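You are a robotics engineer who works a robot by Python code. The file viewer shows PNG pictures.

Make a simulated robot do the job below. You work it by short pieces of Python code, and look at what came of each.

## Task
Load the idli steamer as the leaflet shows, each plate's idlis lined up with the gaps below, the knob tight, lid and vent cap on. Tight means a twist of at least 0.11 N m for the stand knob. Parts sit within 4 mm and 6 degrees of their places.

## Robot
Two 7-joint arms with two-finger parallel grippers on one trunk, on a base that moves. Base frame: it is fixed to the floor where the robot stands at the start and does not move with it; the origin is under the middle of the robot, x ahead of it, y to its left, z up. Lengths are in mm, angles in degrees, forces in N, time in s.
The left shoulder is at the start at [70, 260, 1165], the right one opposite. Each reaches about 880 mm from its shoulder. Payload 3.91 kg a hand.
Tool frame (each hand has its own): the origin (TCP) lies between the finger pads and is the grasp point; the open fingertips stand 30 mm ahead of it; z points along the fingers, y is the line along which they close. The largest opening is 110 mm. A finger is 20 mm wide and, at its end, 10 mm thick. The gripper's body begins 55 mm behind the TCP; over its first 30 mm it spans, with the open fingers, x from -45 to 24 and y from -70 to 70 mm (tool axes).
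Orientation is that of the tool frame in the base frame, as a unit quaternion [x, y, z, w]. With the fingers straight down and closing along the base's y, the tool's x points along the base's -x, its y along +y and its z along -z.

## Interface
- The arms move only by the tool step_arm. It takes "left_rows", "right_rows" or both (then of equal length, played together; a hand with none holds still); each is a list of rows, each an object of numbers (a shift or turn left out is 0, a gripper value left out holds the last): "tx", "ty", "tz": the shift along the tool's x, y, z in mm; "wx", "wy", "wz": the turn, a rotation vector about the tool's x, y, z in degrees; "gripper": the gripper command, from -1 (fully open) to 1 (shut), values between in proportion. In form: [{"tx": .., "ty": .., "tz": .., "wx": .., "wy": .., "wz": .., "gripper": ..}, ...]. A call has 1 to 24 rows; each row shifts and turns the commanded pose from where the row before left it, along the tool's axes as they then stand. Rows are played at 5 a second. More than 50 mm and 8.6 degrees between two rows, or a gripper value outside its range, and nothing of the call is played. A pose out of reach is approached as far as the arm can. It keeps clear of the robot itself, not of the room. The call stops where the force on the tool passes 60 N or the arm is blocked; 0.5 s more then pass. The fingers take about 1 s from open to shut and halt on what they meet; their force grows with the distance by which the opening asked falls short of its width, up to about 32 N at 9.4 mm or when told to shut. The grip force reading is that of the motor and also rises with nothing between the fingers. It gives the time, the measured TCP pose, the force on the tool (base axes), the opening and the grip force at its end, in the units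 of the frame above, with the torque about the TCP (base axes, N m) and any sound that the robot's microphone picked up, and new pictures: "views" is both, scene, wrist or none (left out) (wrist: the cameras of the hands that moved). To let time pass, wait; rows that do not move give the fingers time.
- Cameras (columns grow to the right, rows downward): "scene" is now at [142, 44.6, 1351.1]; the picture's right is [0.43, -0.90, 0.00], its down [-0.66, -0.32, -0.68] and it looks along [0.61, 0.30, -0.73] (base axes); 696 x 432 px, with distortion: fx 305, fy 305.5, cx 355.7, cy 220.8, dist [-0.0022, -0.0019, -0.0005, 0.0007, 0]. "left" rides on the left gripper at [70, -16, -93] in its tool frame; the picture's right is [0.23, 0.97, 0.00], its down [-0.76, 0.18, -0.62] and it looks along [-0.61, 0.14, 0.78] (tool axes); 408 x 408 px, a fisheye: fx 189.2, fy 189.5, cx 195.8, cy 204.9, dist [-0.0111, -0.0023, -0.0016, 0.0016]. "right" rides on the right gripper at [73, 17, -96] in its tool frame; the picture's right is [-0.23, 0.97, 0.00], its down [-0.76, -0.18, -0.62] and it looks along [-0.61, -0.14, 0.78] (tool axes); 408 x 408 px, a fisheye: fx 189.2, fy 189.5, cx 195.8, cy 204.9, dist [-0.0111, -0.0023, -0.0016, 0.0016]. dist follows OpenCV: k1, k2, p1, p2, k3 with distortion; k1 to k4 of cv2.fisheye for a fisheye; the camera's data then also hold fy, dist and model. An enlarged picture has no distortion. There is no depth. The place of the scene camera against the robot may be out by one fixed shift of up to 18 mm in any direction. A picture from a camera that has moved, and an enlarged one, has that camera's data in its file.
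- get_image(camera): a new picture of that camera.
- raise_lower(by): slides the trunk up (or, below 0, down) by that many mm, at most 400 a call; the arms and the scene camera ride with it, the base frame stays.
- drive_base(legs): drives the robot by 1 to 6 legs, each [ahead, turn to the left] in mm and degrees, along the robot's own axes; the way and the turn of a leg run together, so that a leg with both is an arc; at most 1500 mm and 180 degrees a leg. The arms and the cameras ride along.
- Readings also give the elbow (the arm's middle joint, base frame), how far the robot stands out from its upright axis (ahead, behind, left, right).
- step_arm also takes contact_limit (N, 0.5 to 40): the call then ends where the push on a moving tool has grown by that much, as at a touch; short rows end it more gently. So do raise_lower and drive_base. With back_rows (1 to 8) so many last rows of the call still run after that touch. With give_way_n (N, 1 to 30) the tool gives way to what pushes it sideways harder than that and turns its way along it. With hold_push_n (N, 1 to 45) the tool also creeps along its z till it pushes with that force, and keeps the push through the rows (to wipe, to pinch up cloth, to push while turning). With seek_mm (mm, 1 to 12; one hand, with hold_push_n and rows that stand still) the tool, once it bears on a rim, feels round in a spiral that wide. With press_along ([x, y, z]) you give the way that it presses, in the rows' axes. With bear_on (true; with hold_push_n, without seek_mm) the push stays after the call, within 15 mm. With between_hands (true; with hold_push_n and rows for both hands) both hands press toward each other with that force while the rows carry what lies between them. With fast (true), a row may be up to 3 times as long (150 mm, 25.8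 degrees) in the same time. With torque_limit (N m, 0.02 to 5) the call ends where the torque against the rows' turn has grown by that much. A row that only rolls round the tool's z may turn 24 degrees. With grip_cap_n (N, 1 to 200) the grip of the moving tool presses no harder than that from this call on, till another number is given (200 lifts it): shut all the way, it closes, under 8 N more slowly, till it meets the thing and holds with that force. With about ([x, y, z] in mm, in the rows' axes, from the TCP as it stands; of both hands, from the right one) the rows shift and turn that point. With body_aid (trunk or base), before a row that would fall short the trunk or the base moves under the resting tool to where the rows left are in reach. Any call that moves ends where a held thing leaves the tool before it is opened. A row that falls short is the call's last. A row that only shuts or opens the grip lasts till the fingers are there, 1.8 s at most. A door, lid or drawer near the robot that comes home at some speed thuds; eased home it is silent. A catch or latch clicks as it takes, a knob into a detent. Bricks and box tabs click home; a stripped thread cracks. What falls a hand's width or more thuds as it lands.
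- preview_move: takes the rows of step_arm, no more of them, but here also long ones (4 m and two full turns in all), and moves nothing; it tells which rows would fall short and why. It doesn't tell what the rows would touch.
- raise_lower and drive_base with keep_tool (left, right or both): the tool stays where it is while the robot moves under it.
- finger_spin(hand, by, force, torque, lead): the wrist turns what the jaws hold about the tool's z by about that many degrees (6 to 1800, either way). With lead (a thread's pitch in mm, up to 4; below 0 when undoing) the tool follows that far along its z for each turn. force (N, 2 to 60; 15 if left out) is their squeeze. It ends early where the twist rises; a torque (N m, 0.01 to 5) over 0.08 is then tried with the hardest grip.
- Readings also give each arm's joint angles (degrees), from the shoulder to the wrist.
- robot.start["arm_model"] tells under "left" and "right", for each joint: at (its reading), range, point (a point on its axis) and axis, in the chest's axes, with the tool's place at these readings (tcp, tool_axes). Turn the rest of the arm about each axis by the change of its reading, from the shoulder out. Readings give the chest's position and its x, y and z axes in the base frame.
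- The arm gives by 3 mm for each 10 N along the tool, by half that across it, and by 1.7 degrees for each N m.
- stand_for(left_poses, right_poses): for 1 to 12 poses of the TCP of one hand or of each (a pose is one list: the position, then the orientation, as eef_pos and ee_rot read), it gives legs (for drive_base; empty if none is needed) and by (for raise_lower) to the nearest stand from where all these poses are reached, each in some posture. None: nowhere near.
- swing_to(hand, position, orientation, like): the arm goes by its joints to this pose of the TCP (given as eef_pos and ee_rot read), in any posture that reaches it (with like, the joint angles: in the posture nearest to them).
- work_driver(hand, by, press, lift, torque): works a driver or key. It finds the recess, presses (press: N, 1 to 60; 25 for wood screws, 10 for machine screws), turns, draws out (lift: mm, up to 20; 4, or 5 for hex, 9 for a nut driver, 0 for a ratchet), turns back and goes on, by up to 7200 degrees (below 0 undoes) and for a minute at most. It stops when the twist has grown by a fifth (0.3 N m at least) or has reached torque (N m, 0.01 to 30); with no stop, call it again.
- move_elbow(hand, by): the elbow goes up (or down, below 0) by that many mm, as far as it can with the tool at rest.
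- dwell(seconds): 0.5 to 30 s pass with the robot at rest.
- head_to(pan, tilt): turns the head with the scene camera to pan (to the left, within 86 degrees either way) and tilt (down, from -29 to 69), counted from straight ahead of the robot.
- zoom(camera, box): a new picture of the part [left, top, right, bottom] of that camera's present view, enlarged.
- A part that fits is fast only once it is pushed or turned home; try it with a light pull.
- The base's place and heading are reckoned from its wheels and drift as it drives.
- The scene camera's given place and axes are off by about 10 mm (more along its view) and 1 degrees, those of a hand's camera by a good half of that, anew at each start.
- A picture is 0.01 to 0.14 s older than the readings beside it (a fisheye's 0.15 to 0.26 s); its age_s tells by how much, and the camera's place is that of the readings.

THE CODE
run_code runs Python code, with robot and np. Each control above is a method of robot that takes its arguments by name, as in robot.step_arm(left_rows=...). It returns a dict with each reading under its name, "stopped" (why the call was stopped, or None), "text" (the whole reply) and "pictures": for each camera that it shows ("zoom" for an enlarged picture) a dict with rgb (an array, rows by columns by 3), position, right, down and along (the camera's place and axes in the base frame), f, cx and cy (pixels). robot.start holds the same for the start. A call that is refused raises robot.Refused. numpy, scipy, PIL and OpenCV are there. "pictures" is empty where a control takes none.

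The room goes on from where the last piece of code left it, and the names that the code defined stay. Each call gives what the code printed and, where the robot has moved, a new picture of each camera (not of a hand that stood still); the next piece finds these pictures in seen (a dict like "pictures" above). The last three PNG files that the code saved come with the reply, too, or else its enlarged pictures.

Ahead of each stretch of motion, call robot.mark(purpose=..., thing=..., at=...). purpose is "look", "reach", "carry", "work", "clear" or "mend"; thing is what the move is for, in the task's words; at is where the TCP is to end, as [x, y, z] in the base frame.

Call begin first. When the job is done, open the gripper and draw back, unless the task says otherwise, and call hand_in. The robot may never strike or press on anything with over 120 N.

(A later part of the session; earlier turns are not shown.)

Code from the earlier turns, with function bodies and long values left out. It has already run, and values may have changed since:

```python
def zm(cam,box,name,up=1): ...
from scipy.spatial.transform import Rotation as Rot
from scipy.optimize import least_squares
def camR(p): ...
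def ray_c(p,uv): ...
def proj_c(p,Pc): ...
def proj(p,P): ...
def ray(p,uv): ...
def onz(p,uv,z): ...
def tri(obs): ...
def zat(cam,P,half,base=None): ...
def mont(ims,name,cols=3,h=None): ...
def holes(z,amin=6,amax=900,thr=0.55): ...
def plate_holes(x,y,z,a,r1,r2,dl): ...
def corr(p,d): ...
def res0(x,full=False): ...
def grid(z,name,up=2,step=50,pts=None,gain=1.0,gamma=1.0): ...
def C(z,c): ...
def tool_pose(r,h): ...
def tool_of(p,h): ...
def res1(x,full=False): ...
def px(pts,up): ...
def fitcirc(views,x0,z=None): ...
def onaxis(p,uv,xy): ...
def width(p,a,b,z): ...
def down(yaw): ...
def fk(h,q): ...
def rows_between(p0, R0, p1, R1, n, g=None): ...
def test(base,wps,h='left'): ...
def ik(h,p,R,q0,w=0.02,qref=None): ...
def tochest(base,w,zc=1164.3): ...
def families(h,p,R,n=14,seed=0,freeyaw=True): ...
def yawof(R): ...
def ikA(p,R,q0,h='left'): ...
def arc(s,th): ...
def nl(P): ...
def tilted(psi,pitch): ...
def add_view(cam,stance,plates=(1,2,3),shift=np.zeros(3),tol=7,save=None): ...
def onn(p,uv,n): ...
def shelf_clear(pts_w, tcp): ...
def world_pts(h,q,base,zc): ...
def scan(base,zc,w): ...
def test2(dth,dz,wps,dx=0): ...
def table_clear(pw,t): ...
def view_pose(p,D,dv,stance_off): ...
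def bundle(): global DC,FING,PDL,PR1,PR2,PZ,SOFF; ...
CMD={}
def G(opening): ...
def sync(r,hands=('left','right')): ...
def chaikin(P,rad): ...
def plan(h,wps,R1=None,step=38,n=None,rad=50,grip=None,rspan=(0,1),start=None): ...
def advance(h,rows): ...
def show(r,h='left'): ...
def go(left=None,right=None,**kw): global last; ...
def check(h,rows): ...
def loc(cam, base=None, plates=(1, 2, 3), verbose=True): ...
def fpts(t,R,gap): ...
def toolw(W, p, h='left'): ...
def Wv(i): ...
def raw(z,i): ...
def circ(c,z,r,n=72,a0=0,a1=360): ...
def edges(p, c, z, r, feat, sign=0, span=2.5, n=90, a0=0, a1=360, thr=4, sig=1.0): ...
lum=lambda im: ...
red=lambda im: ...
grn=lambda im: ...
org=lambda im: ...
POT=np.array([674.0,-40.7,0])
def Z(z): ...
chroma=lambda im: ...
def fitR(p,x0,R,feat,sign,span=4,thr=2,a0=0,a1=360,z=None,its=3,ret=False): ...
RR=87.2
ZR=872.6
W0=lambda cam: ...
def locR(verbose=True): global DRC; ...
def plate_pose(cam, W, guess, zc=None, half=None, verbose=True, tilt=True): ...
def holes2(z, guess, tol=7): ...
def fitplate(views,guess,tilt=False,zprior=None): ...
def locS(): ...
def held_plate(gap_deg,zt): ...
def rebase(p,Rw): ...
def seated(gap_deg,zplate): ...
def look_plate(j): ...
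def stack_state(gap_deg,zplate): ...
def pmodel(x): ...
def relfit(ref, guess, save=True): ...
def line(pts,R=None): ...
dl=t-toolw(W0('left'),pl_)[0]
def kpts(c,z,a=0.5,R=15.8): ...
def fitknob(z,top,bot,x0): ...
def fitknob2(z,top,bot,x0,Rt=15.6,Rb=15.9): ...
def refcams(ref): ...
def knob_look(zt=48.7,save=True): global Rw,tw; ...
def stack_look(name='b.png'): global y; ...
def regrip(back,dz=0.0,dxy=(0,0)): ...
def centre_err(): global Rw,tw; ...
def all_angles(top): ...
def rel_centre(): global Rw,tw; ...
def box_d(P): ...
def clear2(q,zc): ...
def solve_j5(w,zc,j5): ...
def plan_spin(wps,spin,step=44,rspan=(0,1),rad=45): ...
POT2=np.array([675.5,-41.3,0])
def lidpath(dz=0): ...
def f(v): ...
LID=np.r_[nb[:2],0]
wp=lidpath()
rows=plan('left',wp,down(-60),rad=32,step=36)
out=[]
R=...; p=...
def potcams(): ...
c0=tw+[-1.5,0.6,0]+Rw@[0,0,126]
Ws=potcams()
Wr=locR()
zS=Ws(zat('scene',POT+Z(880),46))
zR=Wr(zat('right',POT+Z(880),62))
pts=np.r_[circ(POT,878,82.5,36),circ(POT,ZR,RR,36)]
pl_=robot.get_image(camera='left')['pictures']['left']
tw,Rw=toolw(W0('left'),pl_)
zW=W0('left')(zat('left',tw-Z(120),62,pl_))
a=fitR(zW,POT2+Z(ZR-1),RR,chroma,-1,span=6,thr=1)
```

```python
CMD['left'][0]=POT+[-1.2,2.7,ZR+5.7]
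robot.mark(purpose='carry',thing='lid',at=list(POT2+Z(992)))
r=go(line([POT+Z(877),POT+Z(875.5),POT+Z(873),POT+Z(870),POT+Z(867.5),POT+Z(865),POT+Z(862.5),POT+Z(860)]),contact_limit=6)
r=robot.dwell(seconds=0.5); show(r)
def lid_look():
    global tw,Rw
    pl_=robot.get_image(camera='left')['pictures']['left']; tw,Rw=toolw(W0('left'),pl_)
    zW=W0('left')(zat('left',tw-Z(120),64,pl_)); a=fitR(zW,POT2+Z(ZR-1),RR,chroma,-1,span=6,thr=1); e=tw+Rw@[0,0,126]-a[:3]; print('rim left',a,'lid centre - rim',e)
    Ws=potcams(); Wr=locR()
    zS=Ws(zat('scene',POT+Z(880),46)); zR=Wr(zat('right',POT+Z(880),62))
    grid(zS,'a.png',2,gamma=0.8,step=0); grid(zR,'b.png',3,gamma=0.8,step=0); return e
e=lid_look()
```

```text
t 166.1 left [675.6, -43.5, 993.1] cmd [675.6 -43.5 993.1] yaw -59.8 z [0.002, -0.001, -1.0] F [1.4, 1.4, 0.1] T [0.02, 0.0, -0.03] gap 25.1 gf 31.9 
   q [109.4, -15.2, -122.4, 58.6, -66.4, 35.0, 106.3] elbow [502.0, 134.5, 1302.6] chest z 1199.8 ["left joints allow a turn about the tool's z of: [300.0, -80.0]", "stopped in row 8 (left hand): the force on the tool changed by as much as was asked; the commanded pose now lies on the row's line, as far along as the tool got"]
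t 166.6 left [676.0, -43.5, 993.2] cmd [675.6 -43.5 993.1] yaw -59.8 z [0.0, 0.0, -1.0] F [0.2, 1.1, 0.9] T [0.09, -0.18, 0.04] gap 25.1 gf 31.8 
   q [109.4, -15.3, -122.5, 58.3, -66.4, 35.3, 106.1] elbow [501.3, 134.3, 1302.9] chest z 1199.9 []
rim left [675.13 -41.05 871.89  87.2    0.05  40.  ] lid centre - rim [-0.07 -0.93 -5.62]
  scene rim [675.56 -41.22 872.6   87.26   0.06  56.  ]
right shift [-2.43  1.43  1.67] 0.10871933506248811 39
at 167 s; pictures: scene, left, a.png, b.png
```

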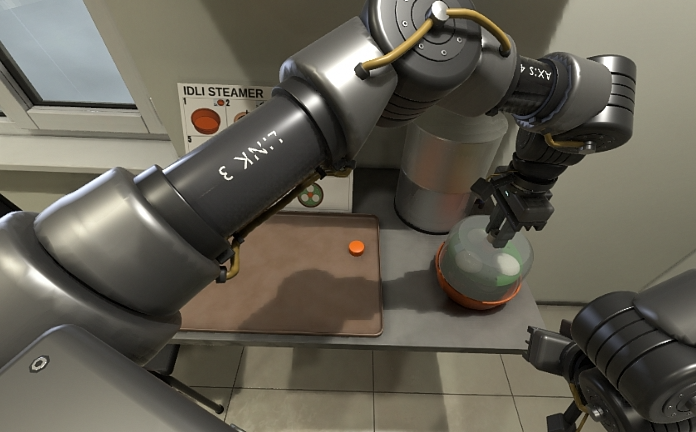

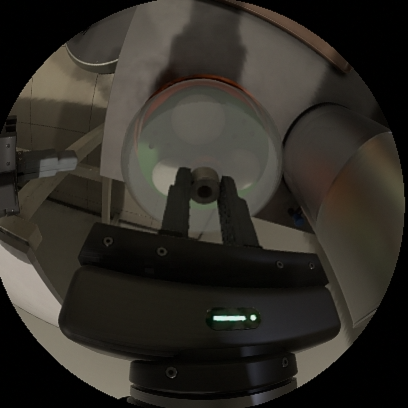

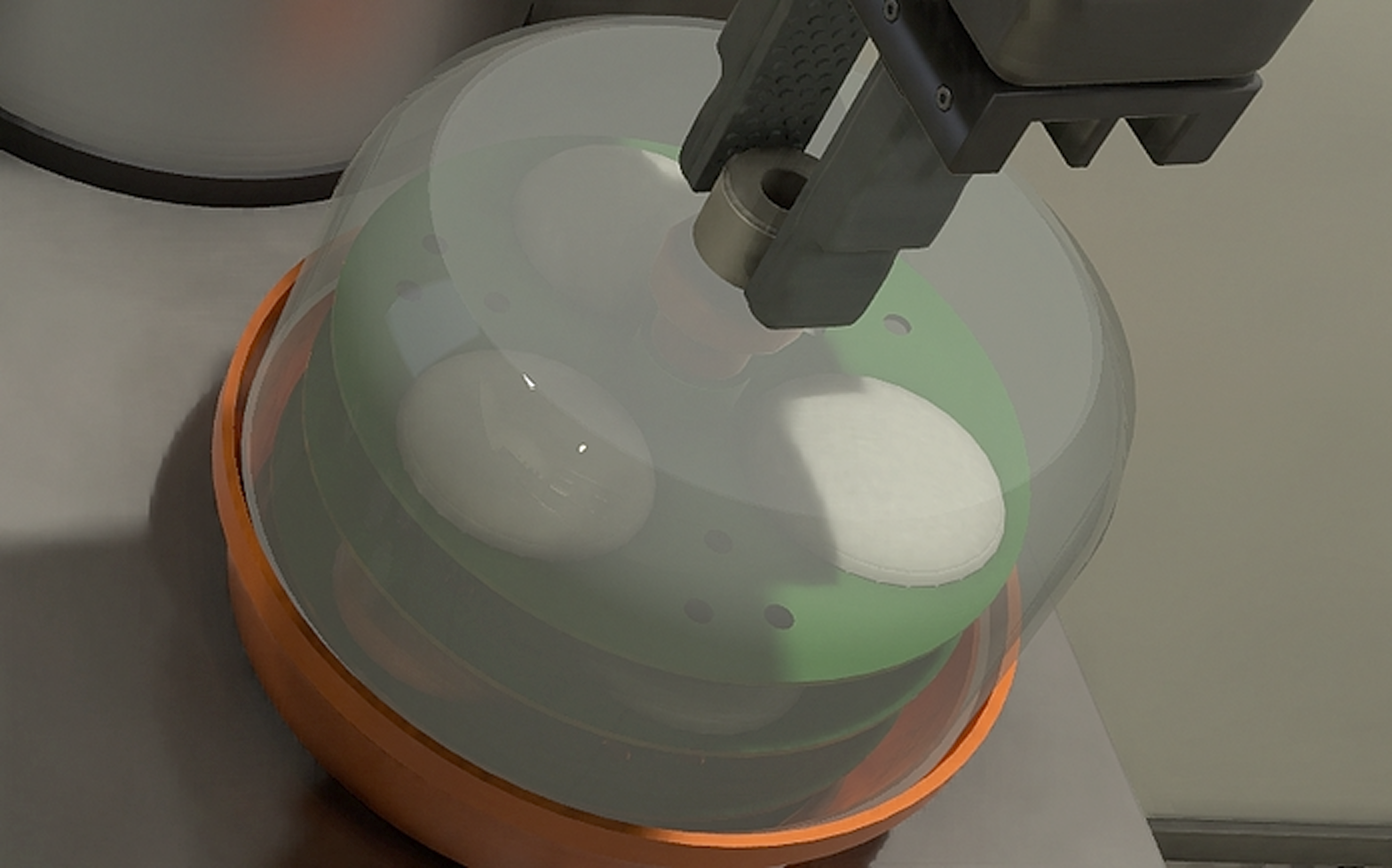

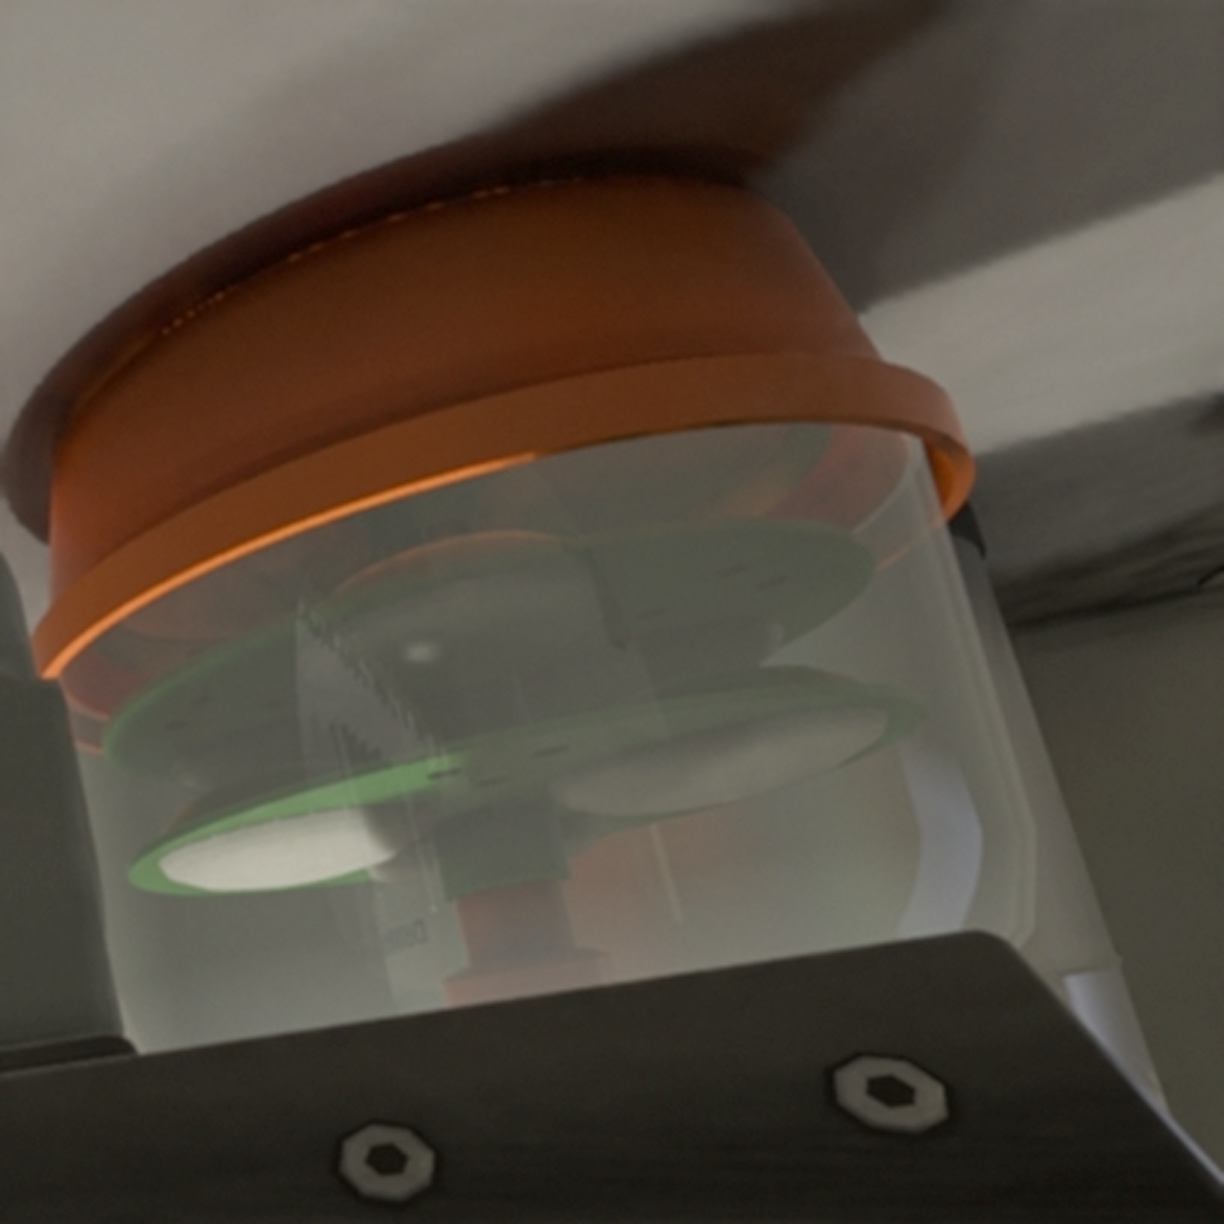

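```python
CAP=np.array([629.6,220.0,0])
rebase([POT2[0]+e[0],POT2[1]+e[1],ZR+e[2]+126],Rw); p0=CMD['left'][0].copy()
robot.mark(purpose='clear',thing='lid',at=list(POT2+Z(1020)))
r=go([dict(gripper=G(38))])
robot.mark(purpose='reach',thing='vent cap',at=list(CAP+Z(858)))
rows=plan('left',[np.r_[p0[:2],1028],[648,110,1015],CAP+Z(950),CAP+Z(880)],down(-60),rad=30,step=38); print(len(rows))
for w in rows[2:]: w['gripper']=G(50)
check('left',rows)
r=go(rows+[dict(tz=0)])
pl_=robot.get_image(camera='left')['pictures']['left']; tw,Rw=toolw(W0('left'),pl_); print(tw,Rw[:,2].round(4).tolist())
zN=W0('left')(zat('left',CAP+Z(835),38,pl_)); grid(zN,'a.png',3,pts=proj(zN,np.r_[circ(CAP,838.5,18,24),circ(CAP,823.3,18,24)]),gamma=0.8)
zNs=W0('scene')(zat('scene',CAP+Z(842),17)); grid(zNs,'b.png',2,pts=proj(zNs,np.r_[circ(CAP,838.5,18,24),circ(CAP,823.3,18,24),fpts(tw,Rw,r['left_finger_gap'])]),gamma=0.8)
Ws=potcams(); zLid=Ws(zat('scene',POT+Z(920),54)); grid(zLid,'c.png',2,pts=proj(zLid,np.r_[circ(POT,976.8,6,12),circ(POT,866.5,82.5,36)]),gamma=0.8);
```

```text
t 167.4 left [675.7, -44.0, 992.8] cmd [675.43 -42.23 992.98] yaw -59.8 z [-0.004, -0.002, -1.0] F [0.2, 0.0, -0.1] T [0.02, 0.0, 0.01] gap 37.9 gf 0.1 
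   q [109.3, -15.4, -122.6, 58.1, -66.5, 35.6, 106.0] elbow [502.6, 132.8, 1303.0] chest z 1199.9 ["left joints allow a turn about the tool's z of: [300.0, -80.0]"]
12
t 170.4 left [627.7, 219.1, 880.0] cmd [629.6 220.  880. ] yaw -59.9 z [-0.007, -0.0, -1.0] F [0.1, 1.0, -0.2] T [0.01, 0.02, 0.01] gap 50.1 gf 0.1 
   q [103.1, 24.2, -125.6, 97.7, -58.8, 8.4, 102.3] elbow [511.1, 391.5, 1263.8] chest z 1199.5 ["left joints allow a turn about the tool's z of: [280.0, -70.0]"]
[626.53 218.04 880.44] [-0.007, -0.0016, -1.0]
  scene rim [675.5  -41.39 872.6   87.24   0.06  90.  ]
at 170 s; pictures: scene, left, a.png, b.png, c.png
```

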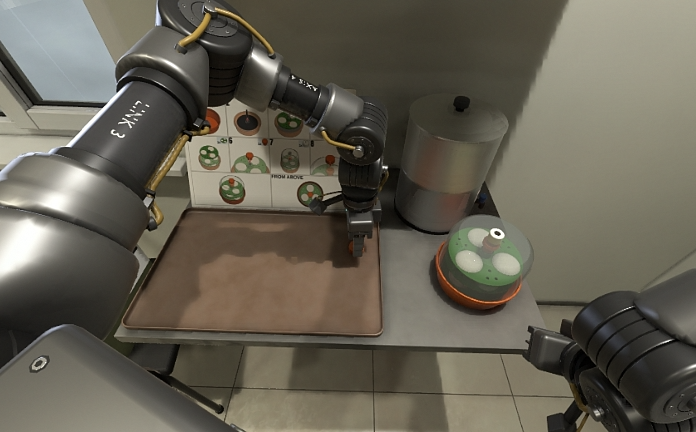

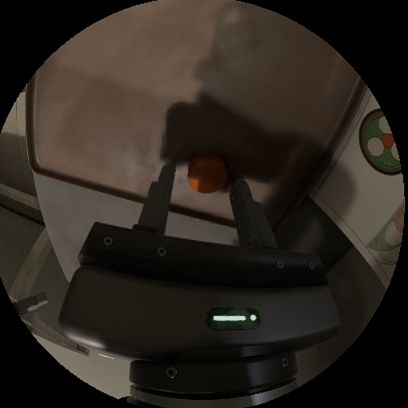

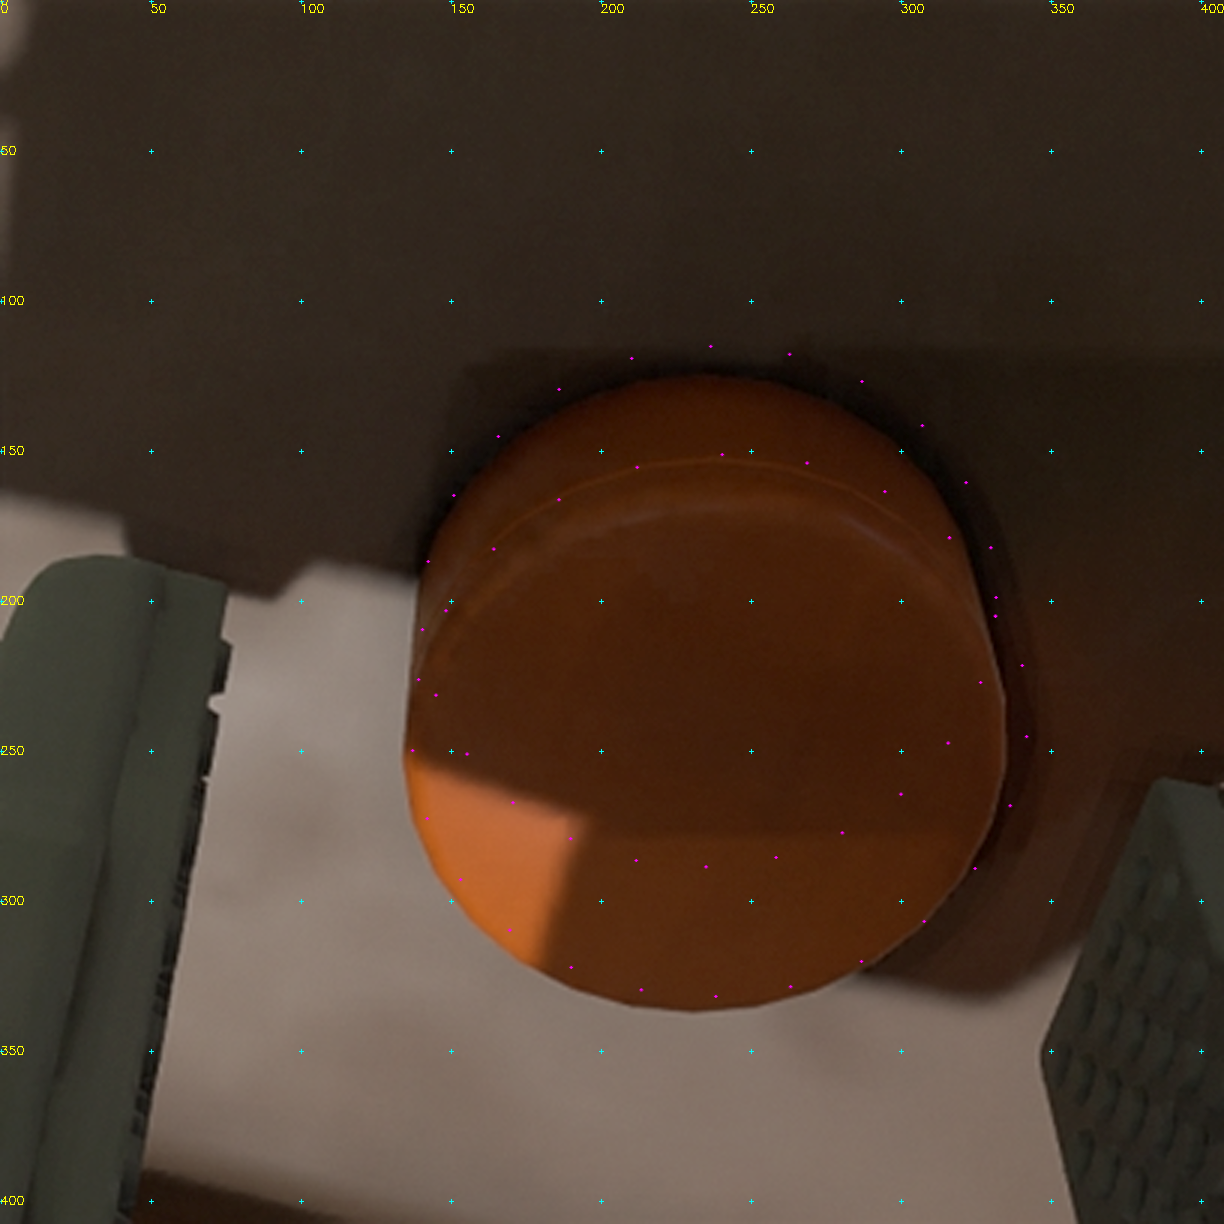

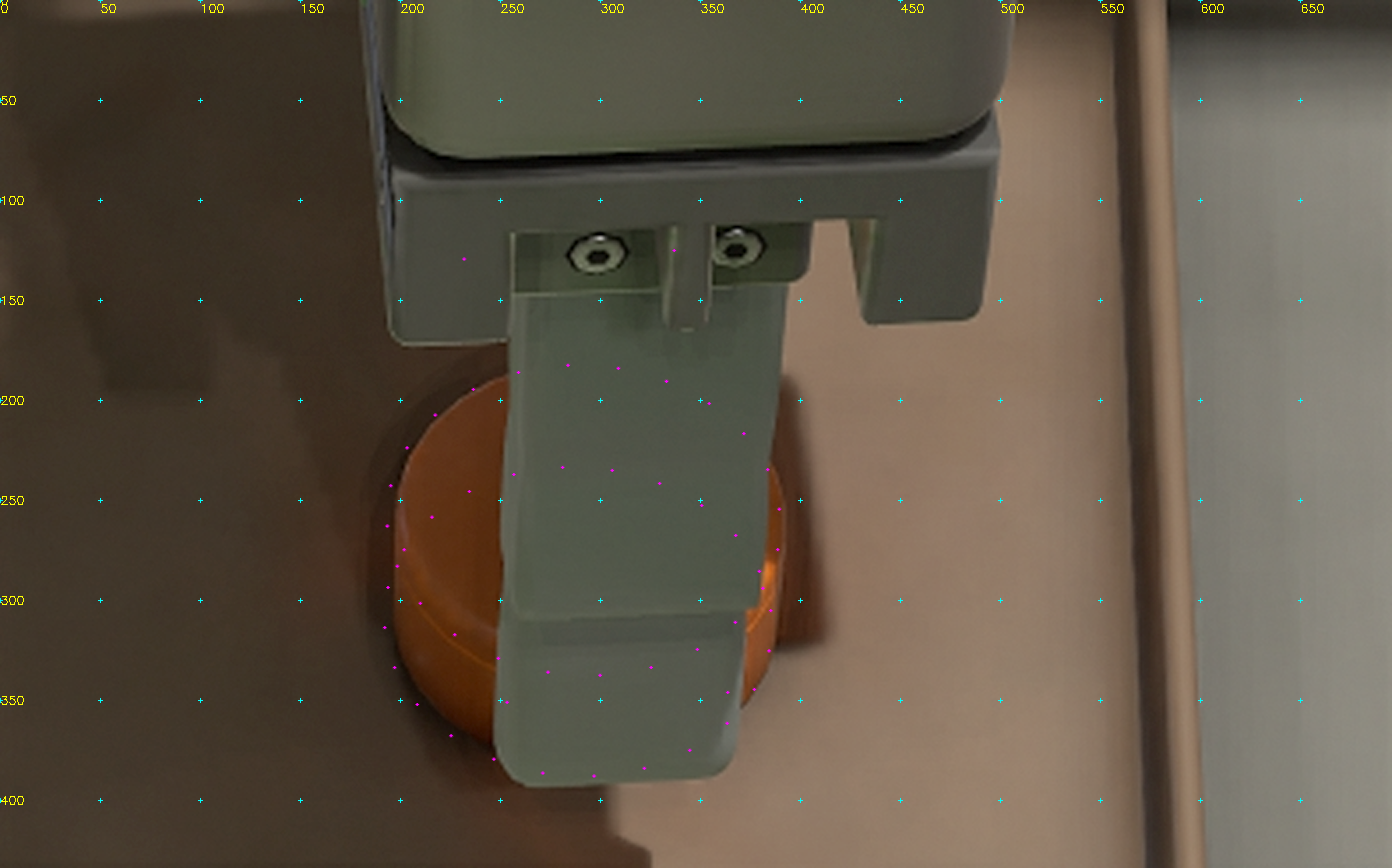

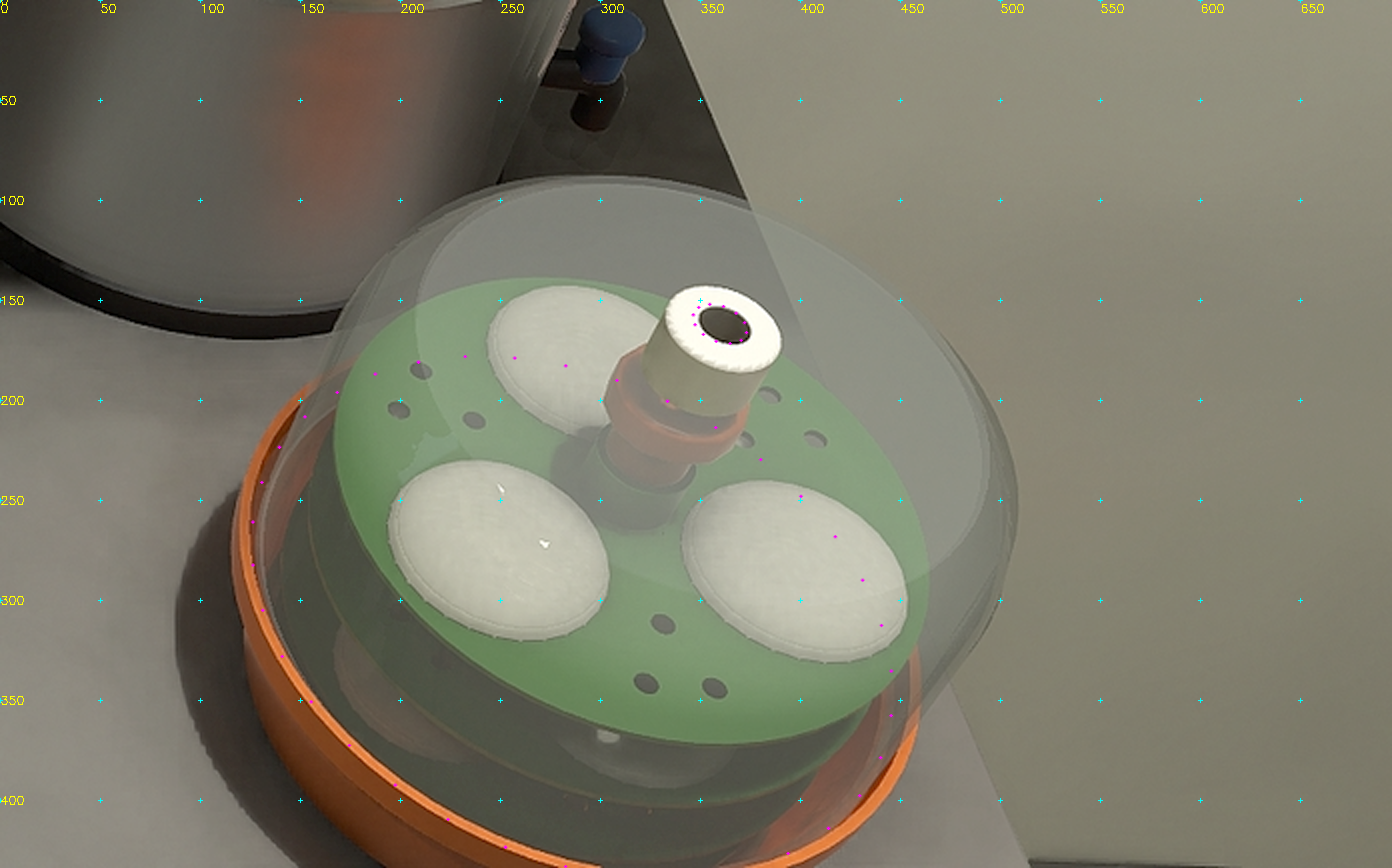

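```python
NUB=onz(zLid,px((724.5,325),2),976.8)[0]; print('nub in the pot frame',NUB)
bot=px([(470,478),(560,410),(700,374),(850,420),(950,520)],3); top=px([(404,760),(450,890),(560,980),(695,1011),(860,972),(980,840),(1005,730)],3)
for z0 in(822,823.3,824.5): print(z0,fitcirc([(zN,bot)],[629,219,17.5],z0))
for z0 in(836,837.5,839): print(z0,fitcirc([(zN,top)],[629,219,17.5],z0))
```

```text
nub in the pot frame [673.98 -41.86 976.8 ]
822 (array([630.57, 217.51,  18.03]), 0.11386317277338602)
823.3 (array([630.05, 217.96,  17.89]), 0.11295580571197174)
824.5 (array([629.57, 218.37,  17.76]), 0.11211826027804589)
836 (array([631.19, 217.45,  17.93]), 0.1276021934632869)
837.5 (array([630.53, 218.02,  17.75]), 0.12631766168080893)
839 (array([629.87, 218.59,  17.57]), 0.12503322769269107)
at 170 s; pictures: none, as the robot has not moved
```

```python
CAP=np.array([630.5,217.6,0]); rebase(tw,Rw)
robot.mark(purpose='reach',thing='vent cap',at=list(CAP+Z(857)))
r=go(plan('left',[CAP+Z(870),CAP+Z(856.8)],down(-60),n=4,rad=5,grip=G(46))+[dict(tz=0),dict(gripper=1.0)])
pl_=robot.get_image(camera='left')['pictures']['left']; tw,Rw=toolw(W0('left'),pl_); print(tw,Rw[:,2].round(4).tolist())
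zN=W0('left')(zat('left',tw-Z(25),38,pl_)); cc=tw+Rw@[0,0,30]; grid(zN,'a.png',3,pts=proj(zN,np.r_[circ(cc,tw[2]-34.6,18,24),circ(cc,tw[2]-20,17.8,24)]),gamma=0.6);
```

```text
t 172.5 left [631.8, 219.2, 856.1] cmd [630.5 217.6 856.8] yaw -60.4 z [-0.001, 0.003, -1.0] F [0.4, -0.5, 1.7] T [0.02, 0.03, 0.0] gap 34.4 gf 31.8 
   q [100.1, 23.3, -126.1, 94.8, -57.5, 6.7, 100.4] elbow [517.2, 380.5, 1244.0] chest z 1199.5 ["left joints allow a turn about the tool's z of: [280.0, -80.0]"]
[632.39 218.78 855.17] [0.0014, 0.0018, -1.0]
at 173 s; pictures: scene, left, a.png
```

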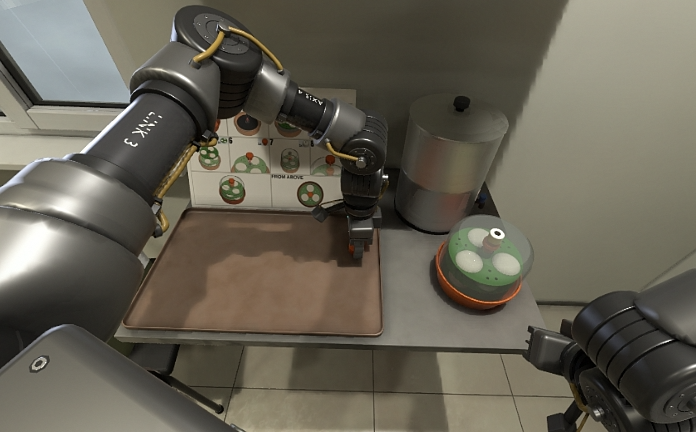

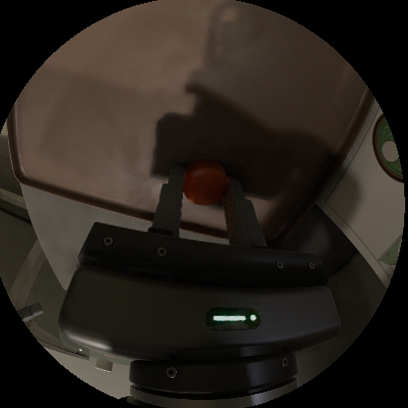

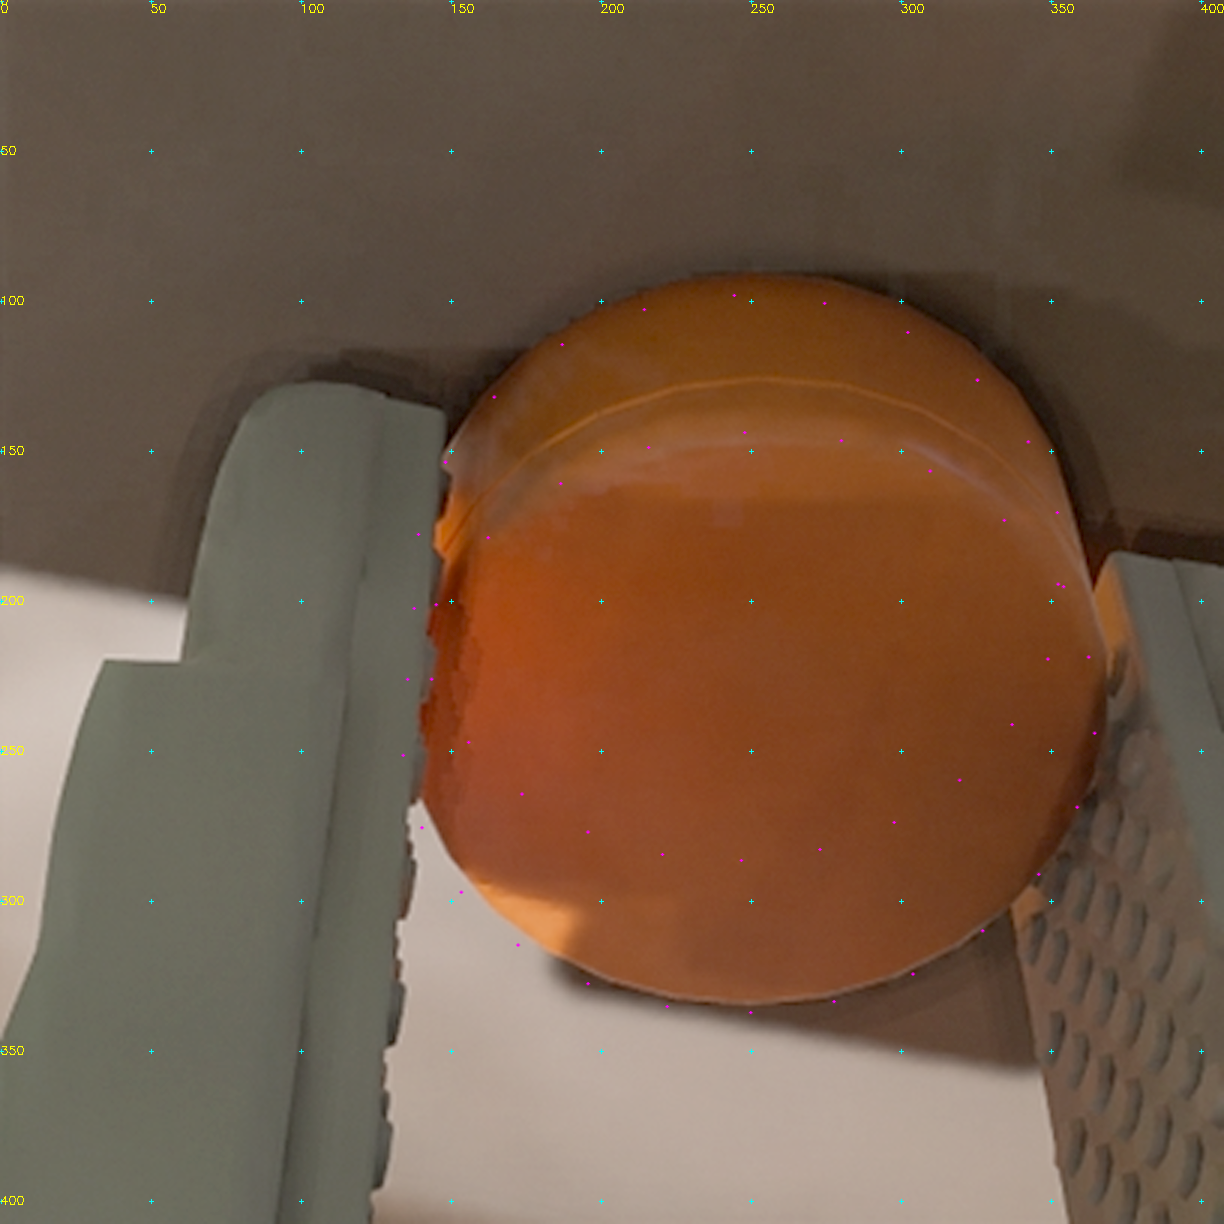

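```python
bot=px([(445,458),(520,358),(620,298),(760,272),(900,303),(1000,375),(1055,460)],3); top=px([(420,800),(470,880),(560,958),(740,1004),(900,975),(1010,910),(1065,835)],3)
def f(v):
    return np.r_[np.linalg.norm(onz(zN,bot,v[2])[:,:2]-v[:2],axis=1)-v[4],np.linalg.norm(onz(zN,top,v[3])[:,:2]-v[:2],axis=1)-(v[4]-0.25),(v[4]-17.9)*1,(Rw.T@(v[:3]-tw))[1]*0.5]
s=least_squares(f,[tw[0],tw[1],tw[2]-34,tw[2]-20,18]); CIN=Rw.T@(s.x[:3]-tw); print(s.x,np.abs(s.fun).max(),'cap bottom in tool',CIN,'height',s.x[3]-s.x[2])
NUBW=NUB+(POT2-POT)
assert np.abs(CIN[:2]).max()<3 and 30<CIN[2]<37
rebase(np.r_[tw[:2]+(Rw@CIN)[:2]-[0.7,0.3],856],Rw)
robot.mark(purpose='carry',thing='vent cap',at=[NUBW[0],NUBW[1],998])
n0=np.r_[NUBW[:2],0]
rows=plan('left',[CAP+Z(925),[648,115,1022],n0+Z(1036),n0+Z(1019)],down(-60),rad=35,step=34); print(len(rows)); check('left',rows)
r=go(rows+[dict(tz=0)])
def cap_look():
    global tw,Rw,zS,zN,dl
    pl_=robot.get_image(camera='left')['pictures']['left']; tw,Rw=toolw(W0('left'),pl_)
    zW=W0('left')(zat('left',POT2+Z(ZR),64,pl_)); a=fitR(zW,POT2+Z(ZR-1),RR,chroma,-1,span=6,thr=1); dl=POT+Z(ZR)-a[:3]; cb=tw+dl+Rw@CIN
    print('rim left',a,'cap bottom',cb,'nub',NUB,Rw[:,2].round(4).tolist())
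    Ws=potcams(); zS=Ws(zat('scene',NUB+Z(3),16)); zN=W0('left')(zat('left',tw-Z(38),38,pl_)); zN['position']=zN['position']+dl
    pts=np.r_[circ(cb,cb[2],17.9,24),circ(NUB,959.5,12.85,24)]
    grid(zS,'a.png',2,pts=proj(zS,pts),gamma=0.7); grid(zN,'b.png',3,pts=proj(zN,pts),gamma=0.6); return cb
cb=cap_look()
```

```text
[631.81 220.06 820.55 836.34  17.87] 0.1794170270868669 cap bottom in tool [ 1.38  0.06 34.62] height 15.78863530045453
14
t 175.9 left [677.2, -46.2, 1016.0] cmd [ 675.48  -42.46 1019.  ] yaw -59.8 z [-0.002, 0.004, -1.0] F [-0.1, -0.6, 0.8] T [0.05, 0.01, -0.03] gap 34.4 gf 32.2 
   q [110.9, -16.4, -121.5, 55.2, -69.9, 37.5, 103.1] elbow [497.1, 123.7, 1313.9] chest z 1200.5 ["left joints allow a turn about the tool's z of: [300.0, -80.0]"]
rim left [674.81 -43.62 871.3   87.2    0.06  46.  ] cap bottom [675.48 -42.36 981.89] nub [673.98 -41.86 976.8 ] [-0.001, 0.0026, -1.0]
  scene rim [675.41 -41.42 872.6   87.22   0.05  56.  ]
at 176 s; pictures: scene, left, a.png, b.png
```

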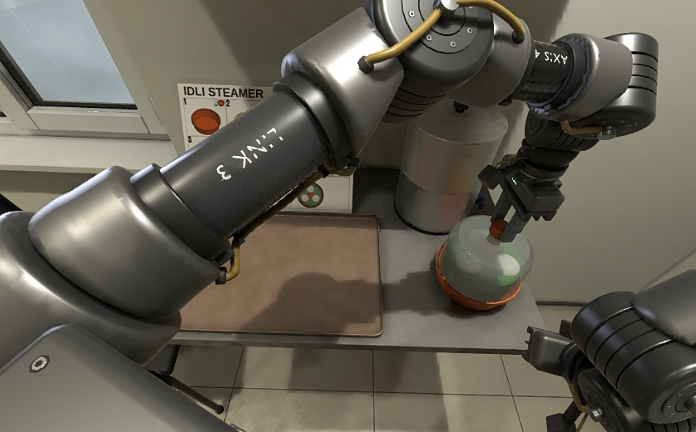

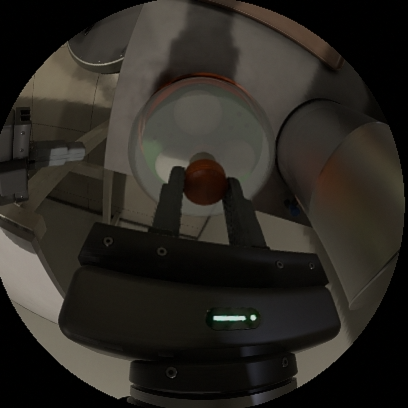

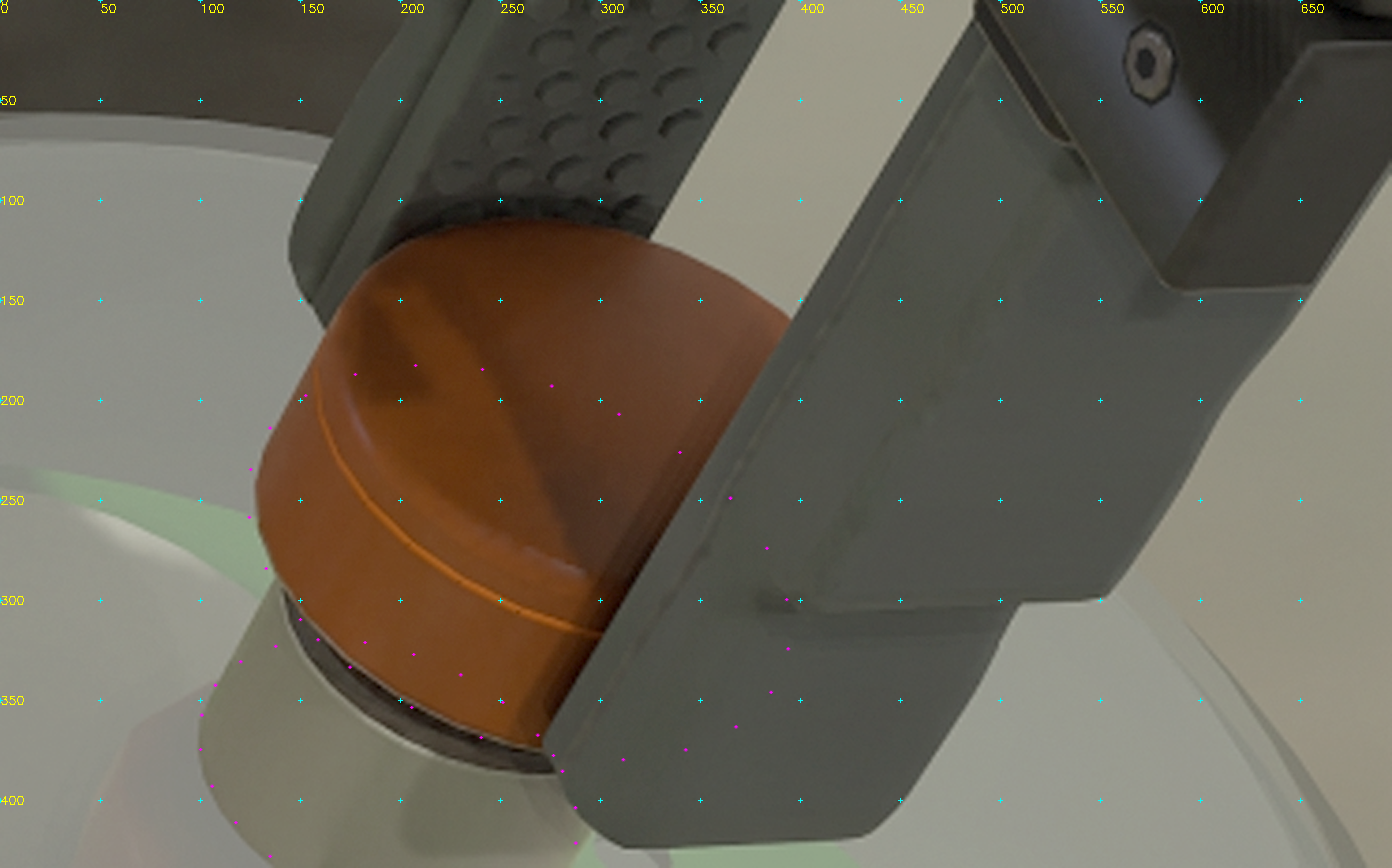

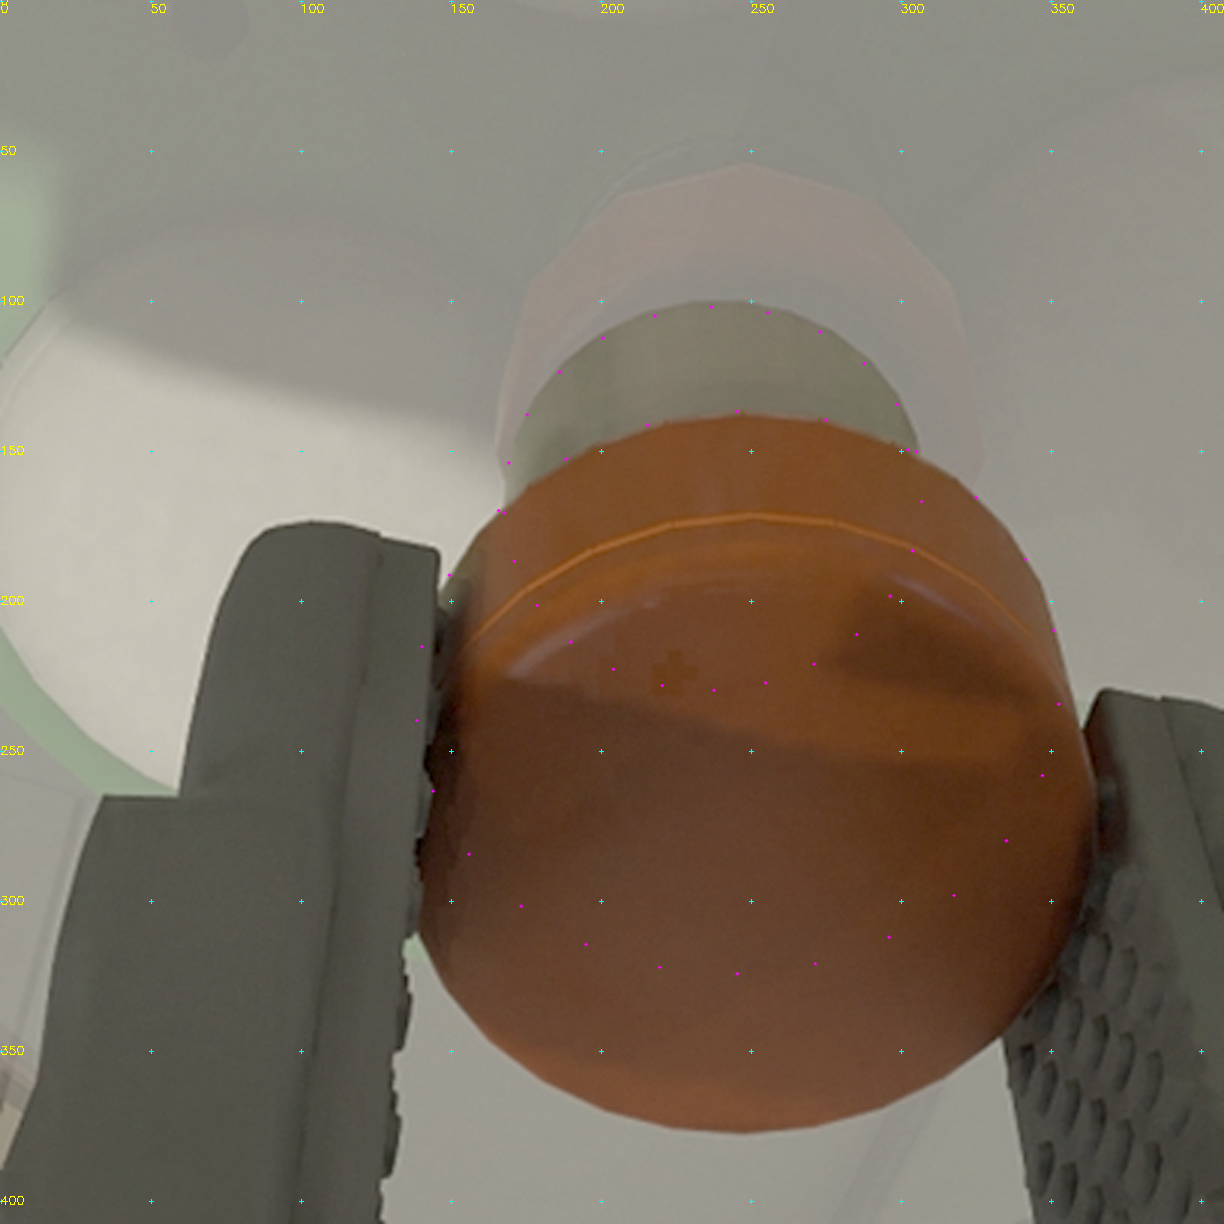

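```python
import inspect
print(CMD)
cb=cap_look(); print(cb, NUB)
```

```text
{'left': [array([ 675.48,  -42.46, 1019.  ]), Rotation.from_matrix(array([[-0.5 ,  0.87, -0.  ],
                            [ 0.87,  0.5 ,  0.  ],
                            [ 0.  ,  0.  , -1.  ]]))], 'right': [array([ 537., -161.,  925.]), Rotation.from_matrix(array([[-0.75, -0.17,  0.63],
                            [-0.13,  0.98,  0.11],
                            [-0.64, -0.  , -0.77]]))]}
rim left [674.86 -43.6  871.35  87.2    0.04  44.  ] cap bottom [675.43 -42.38 981.85] nub [673.98 -41.86 976.8 ] [-0.001, 0.0026, -1.0]
  scene rim [675.43 -41.42 872.6   87.23   0.06  56.  ]
[675.43 -42.38 981.85] [673.98 -41.86 976.8 ]
at 176 s; pictures: a.png, b.png
```

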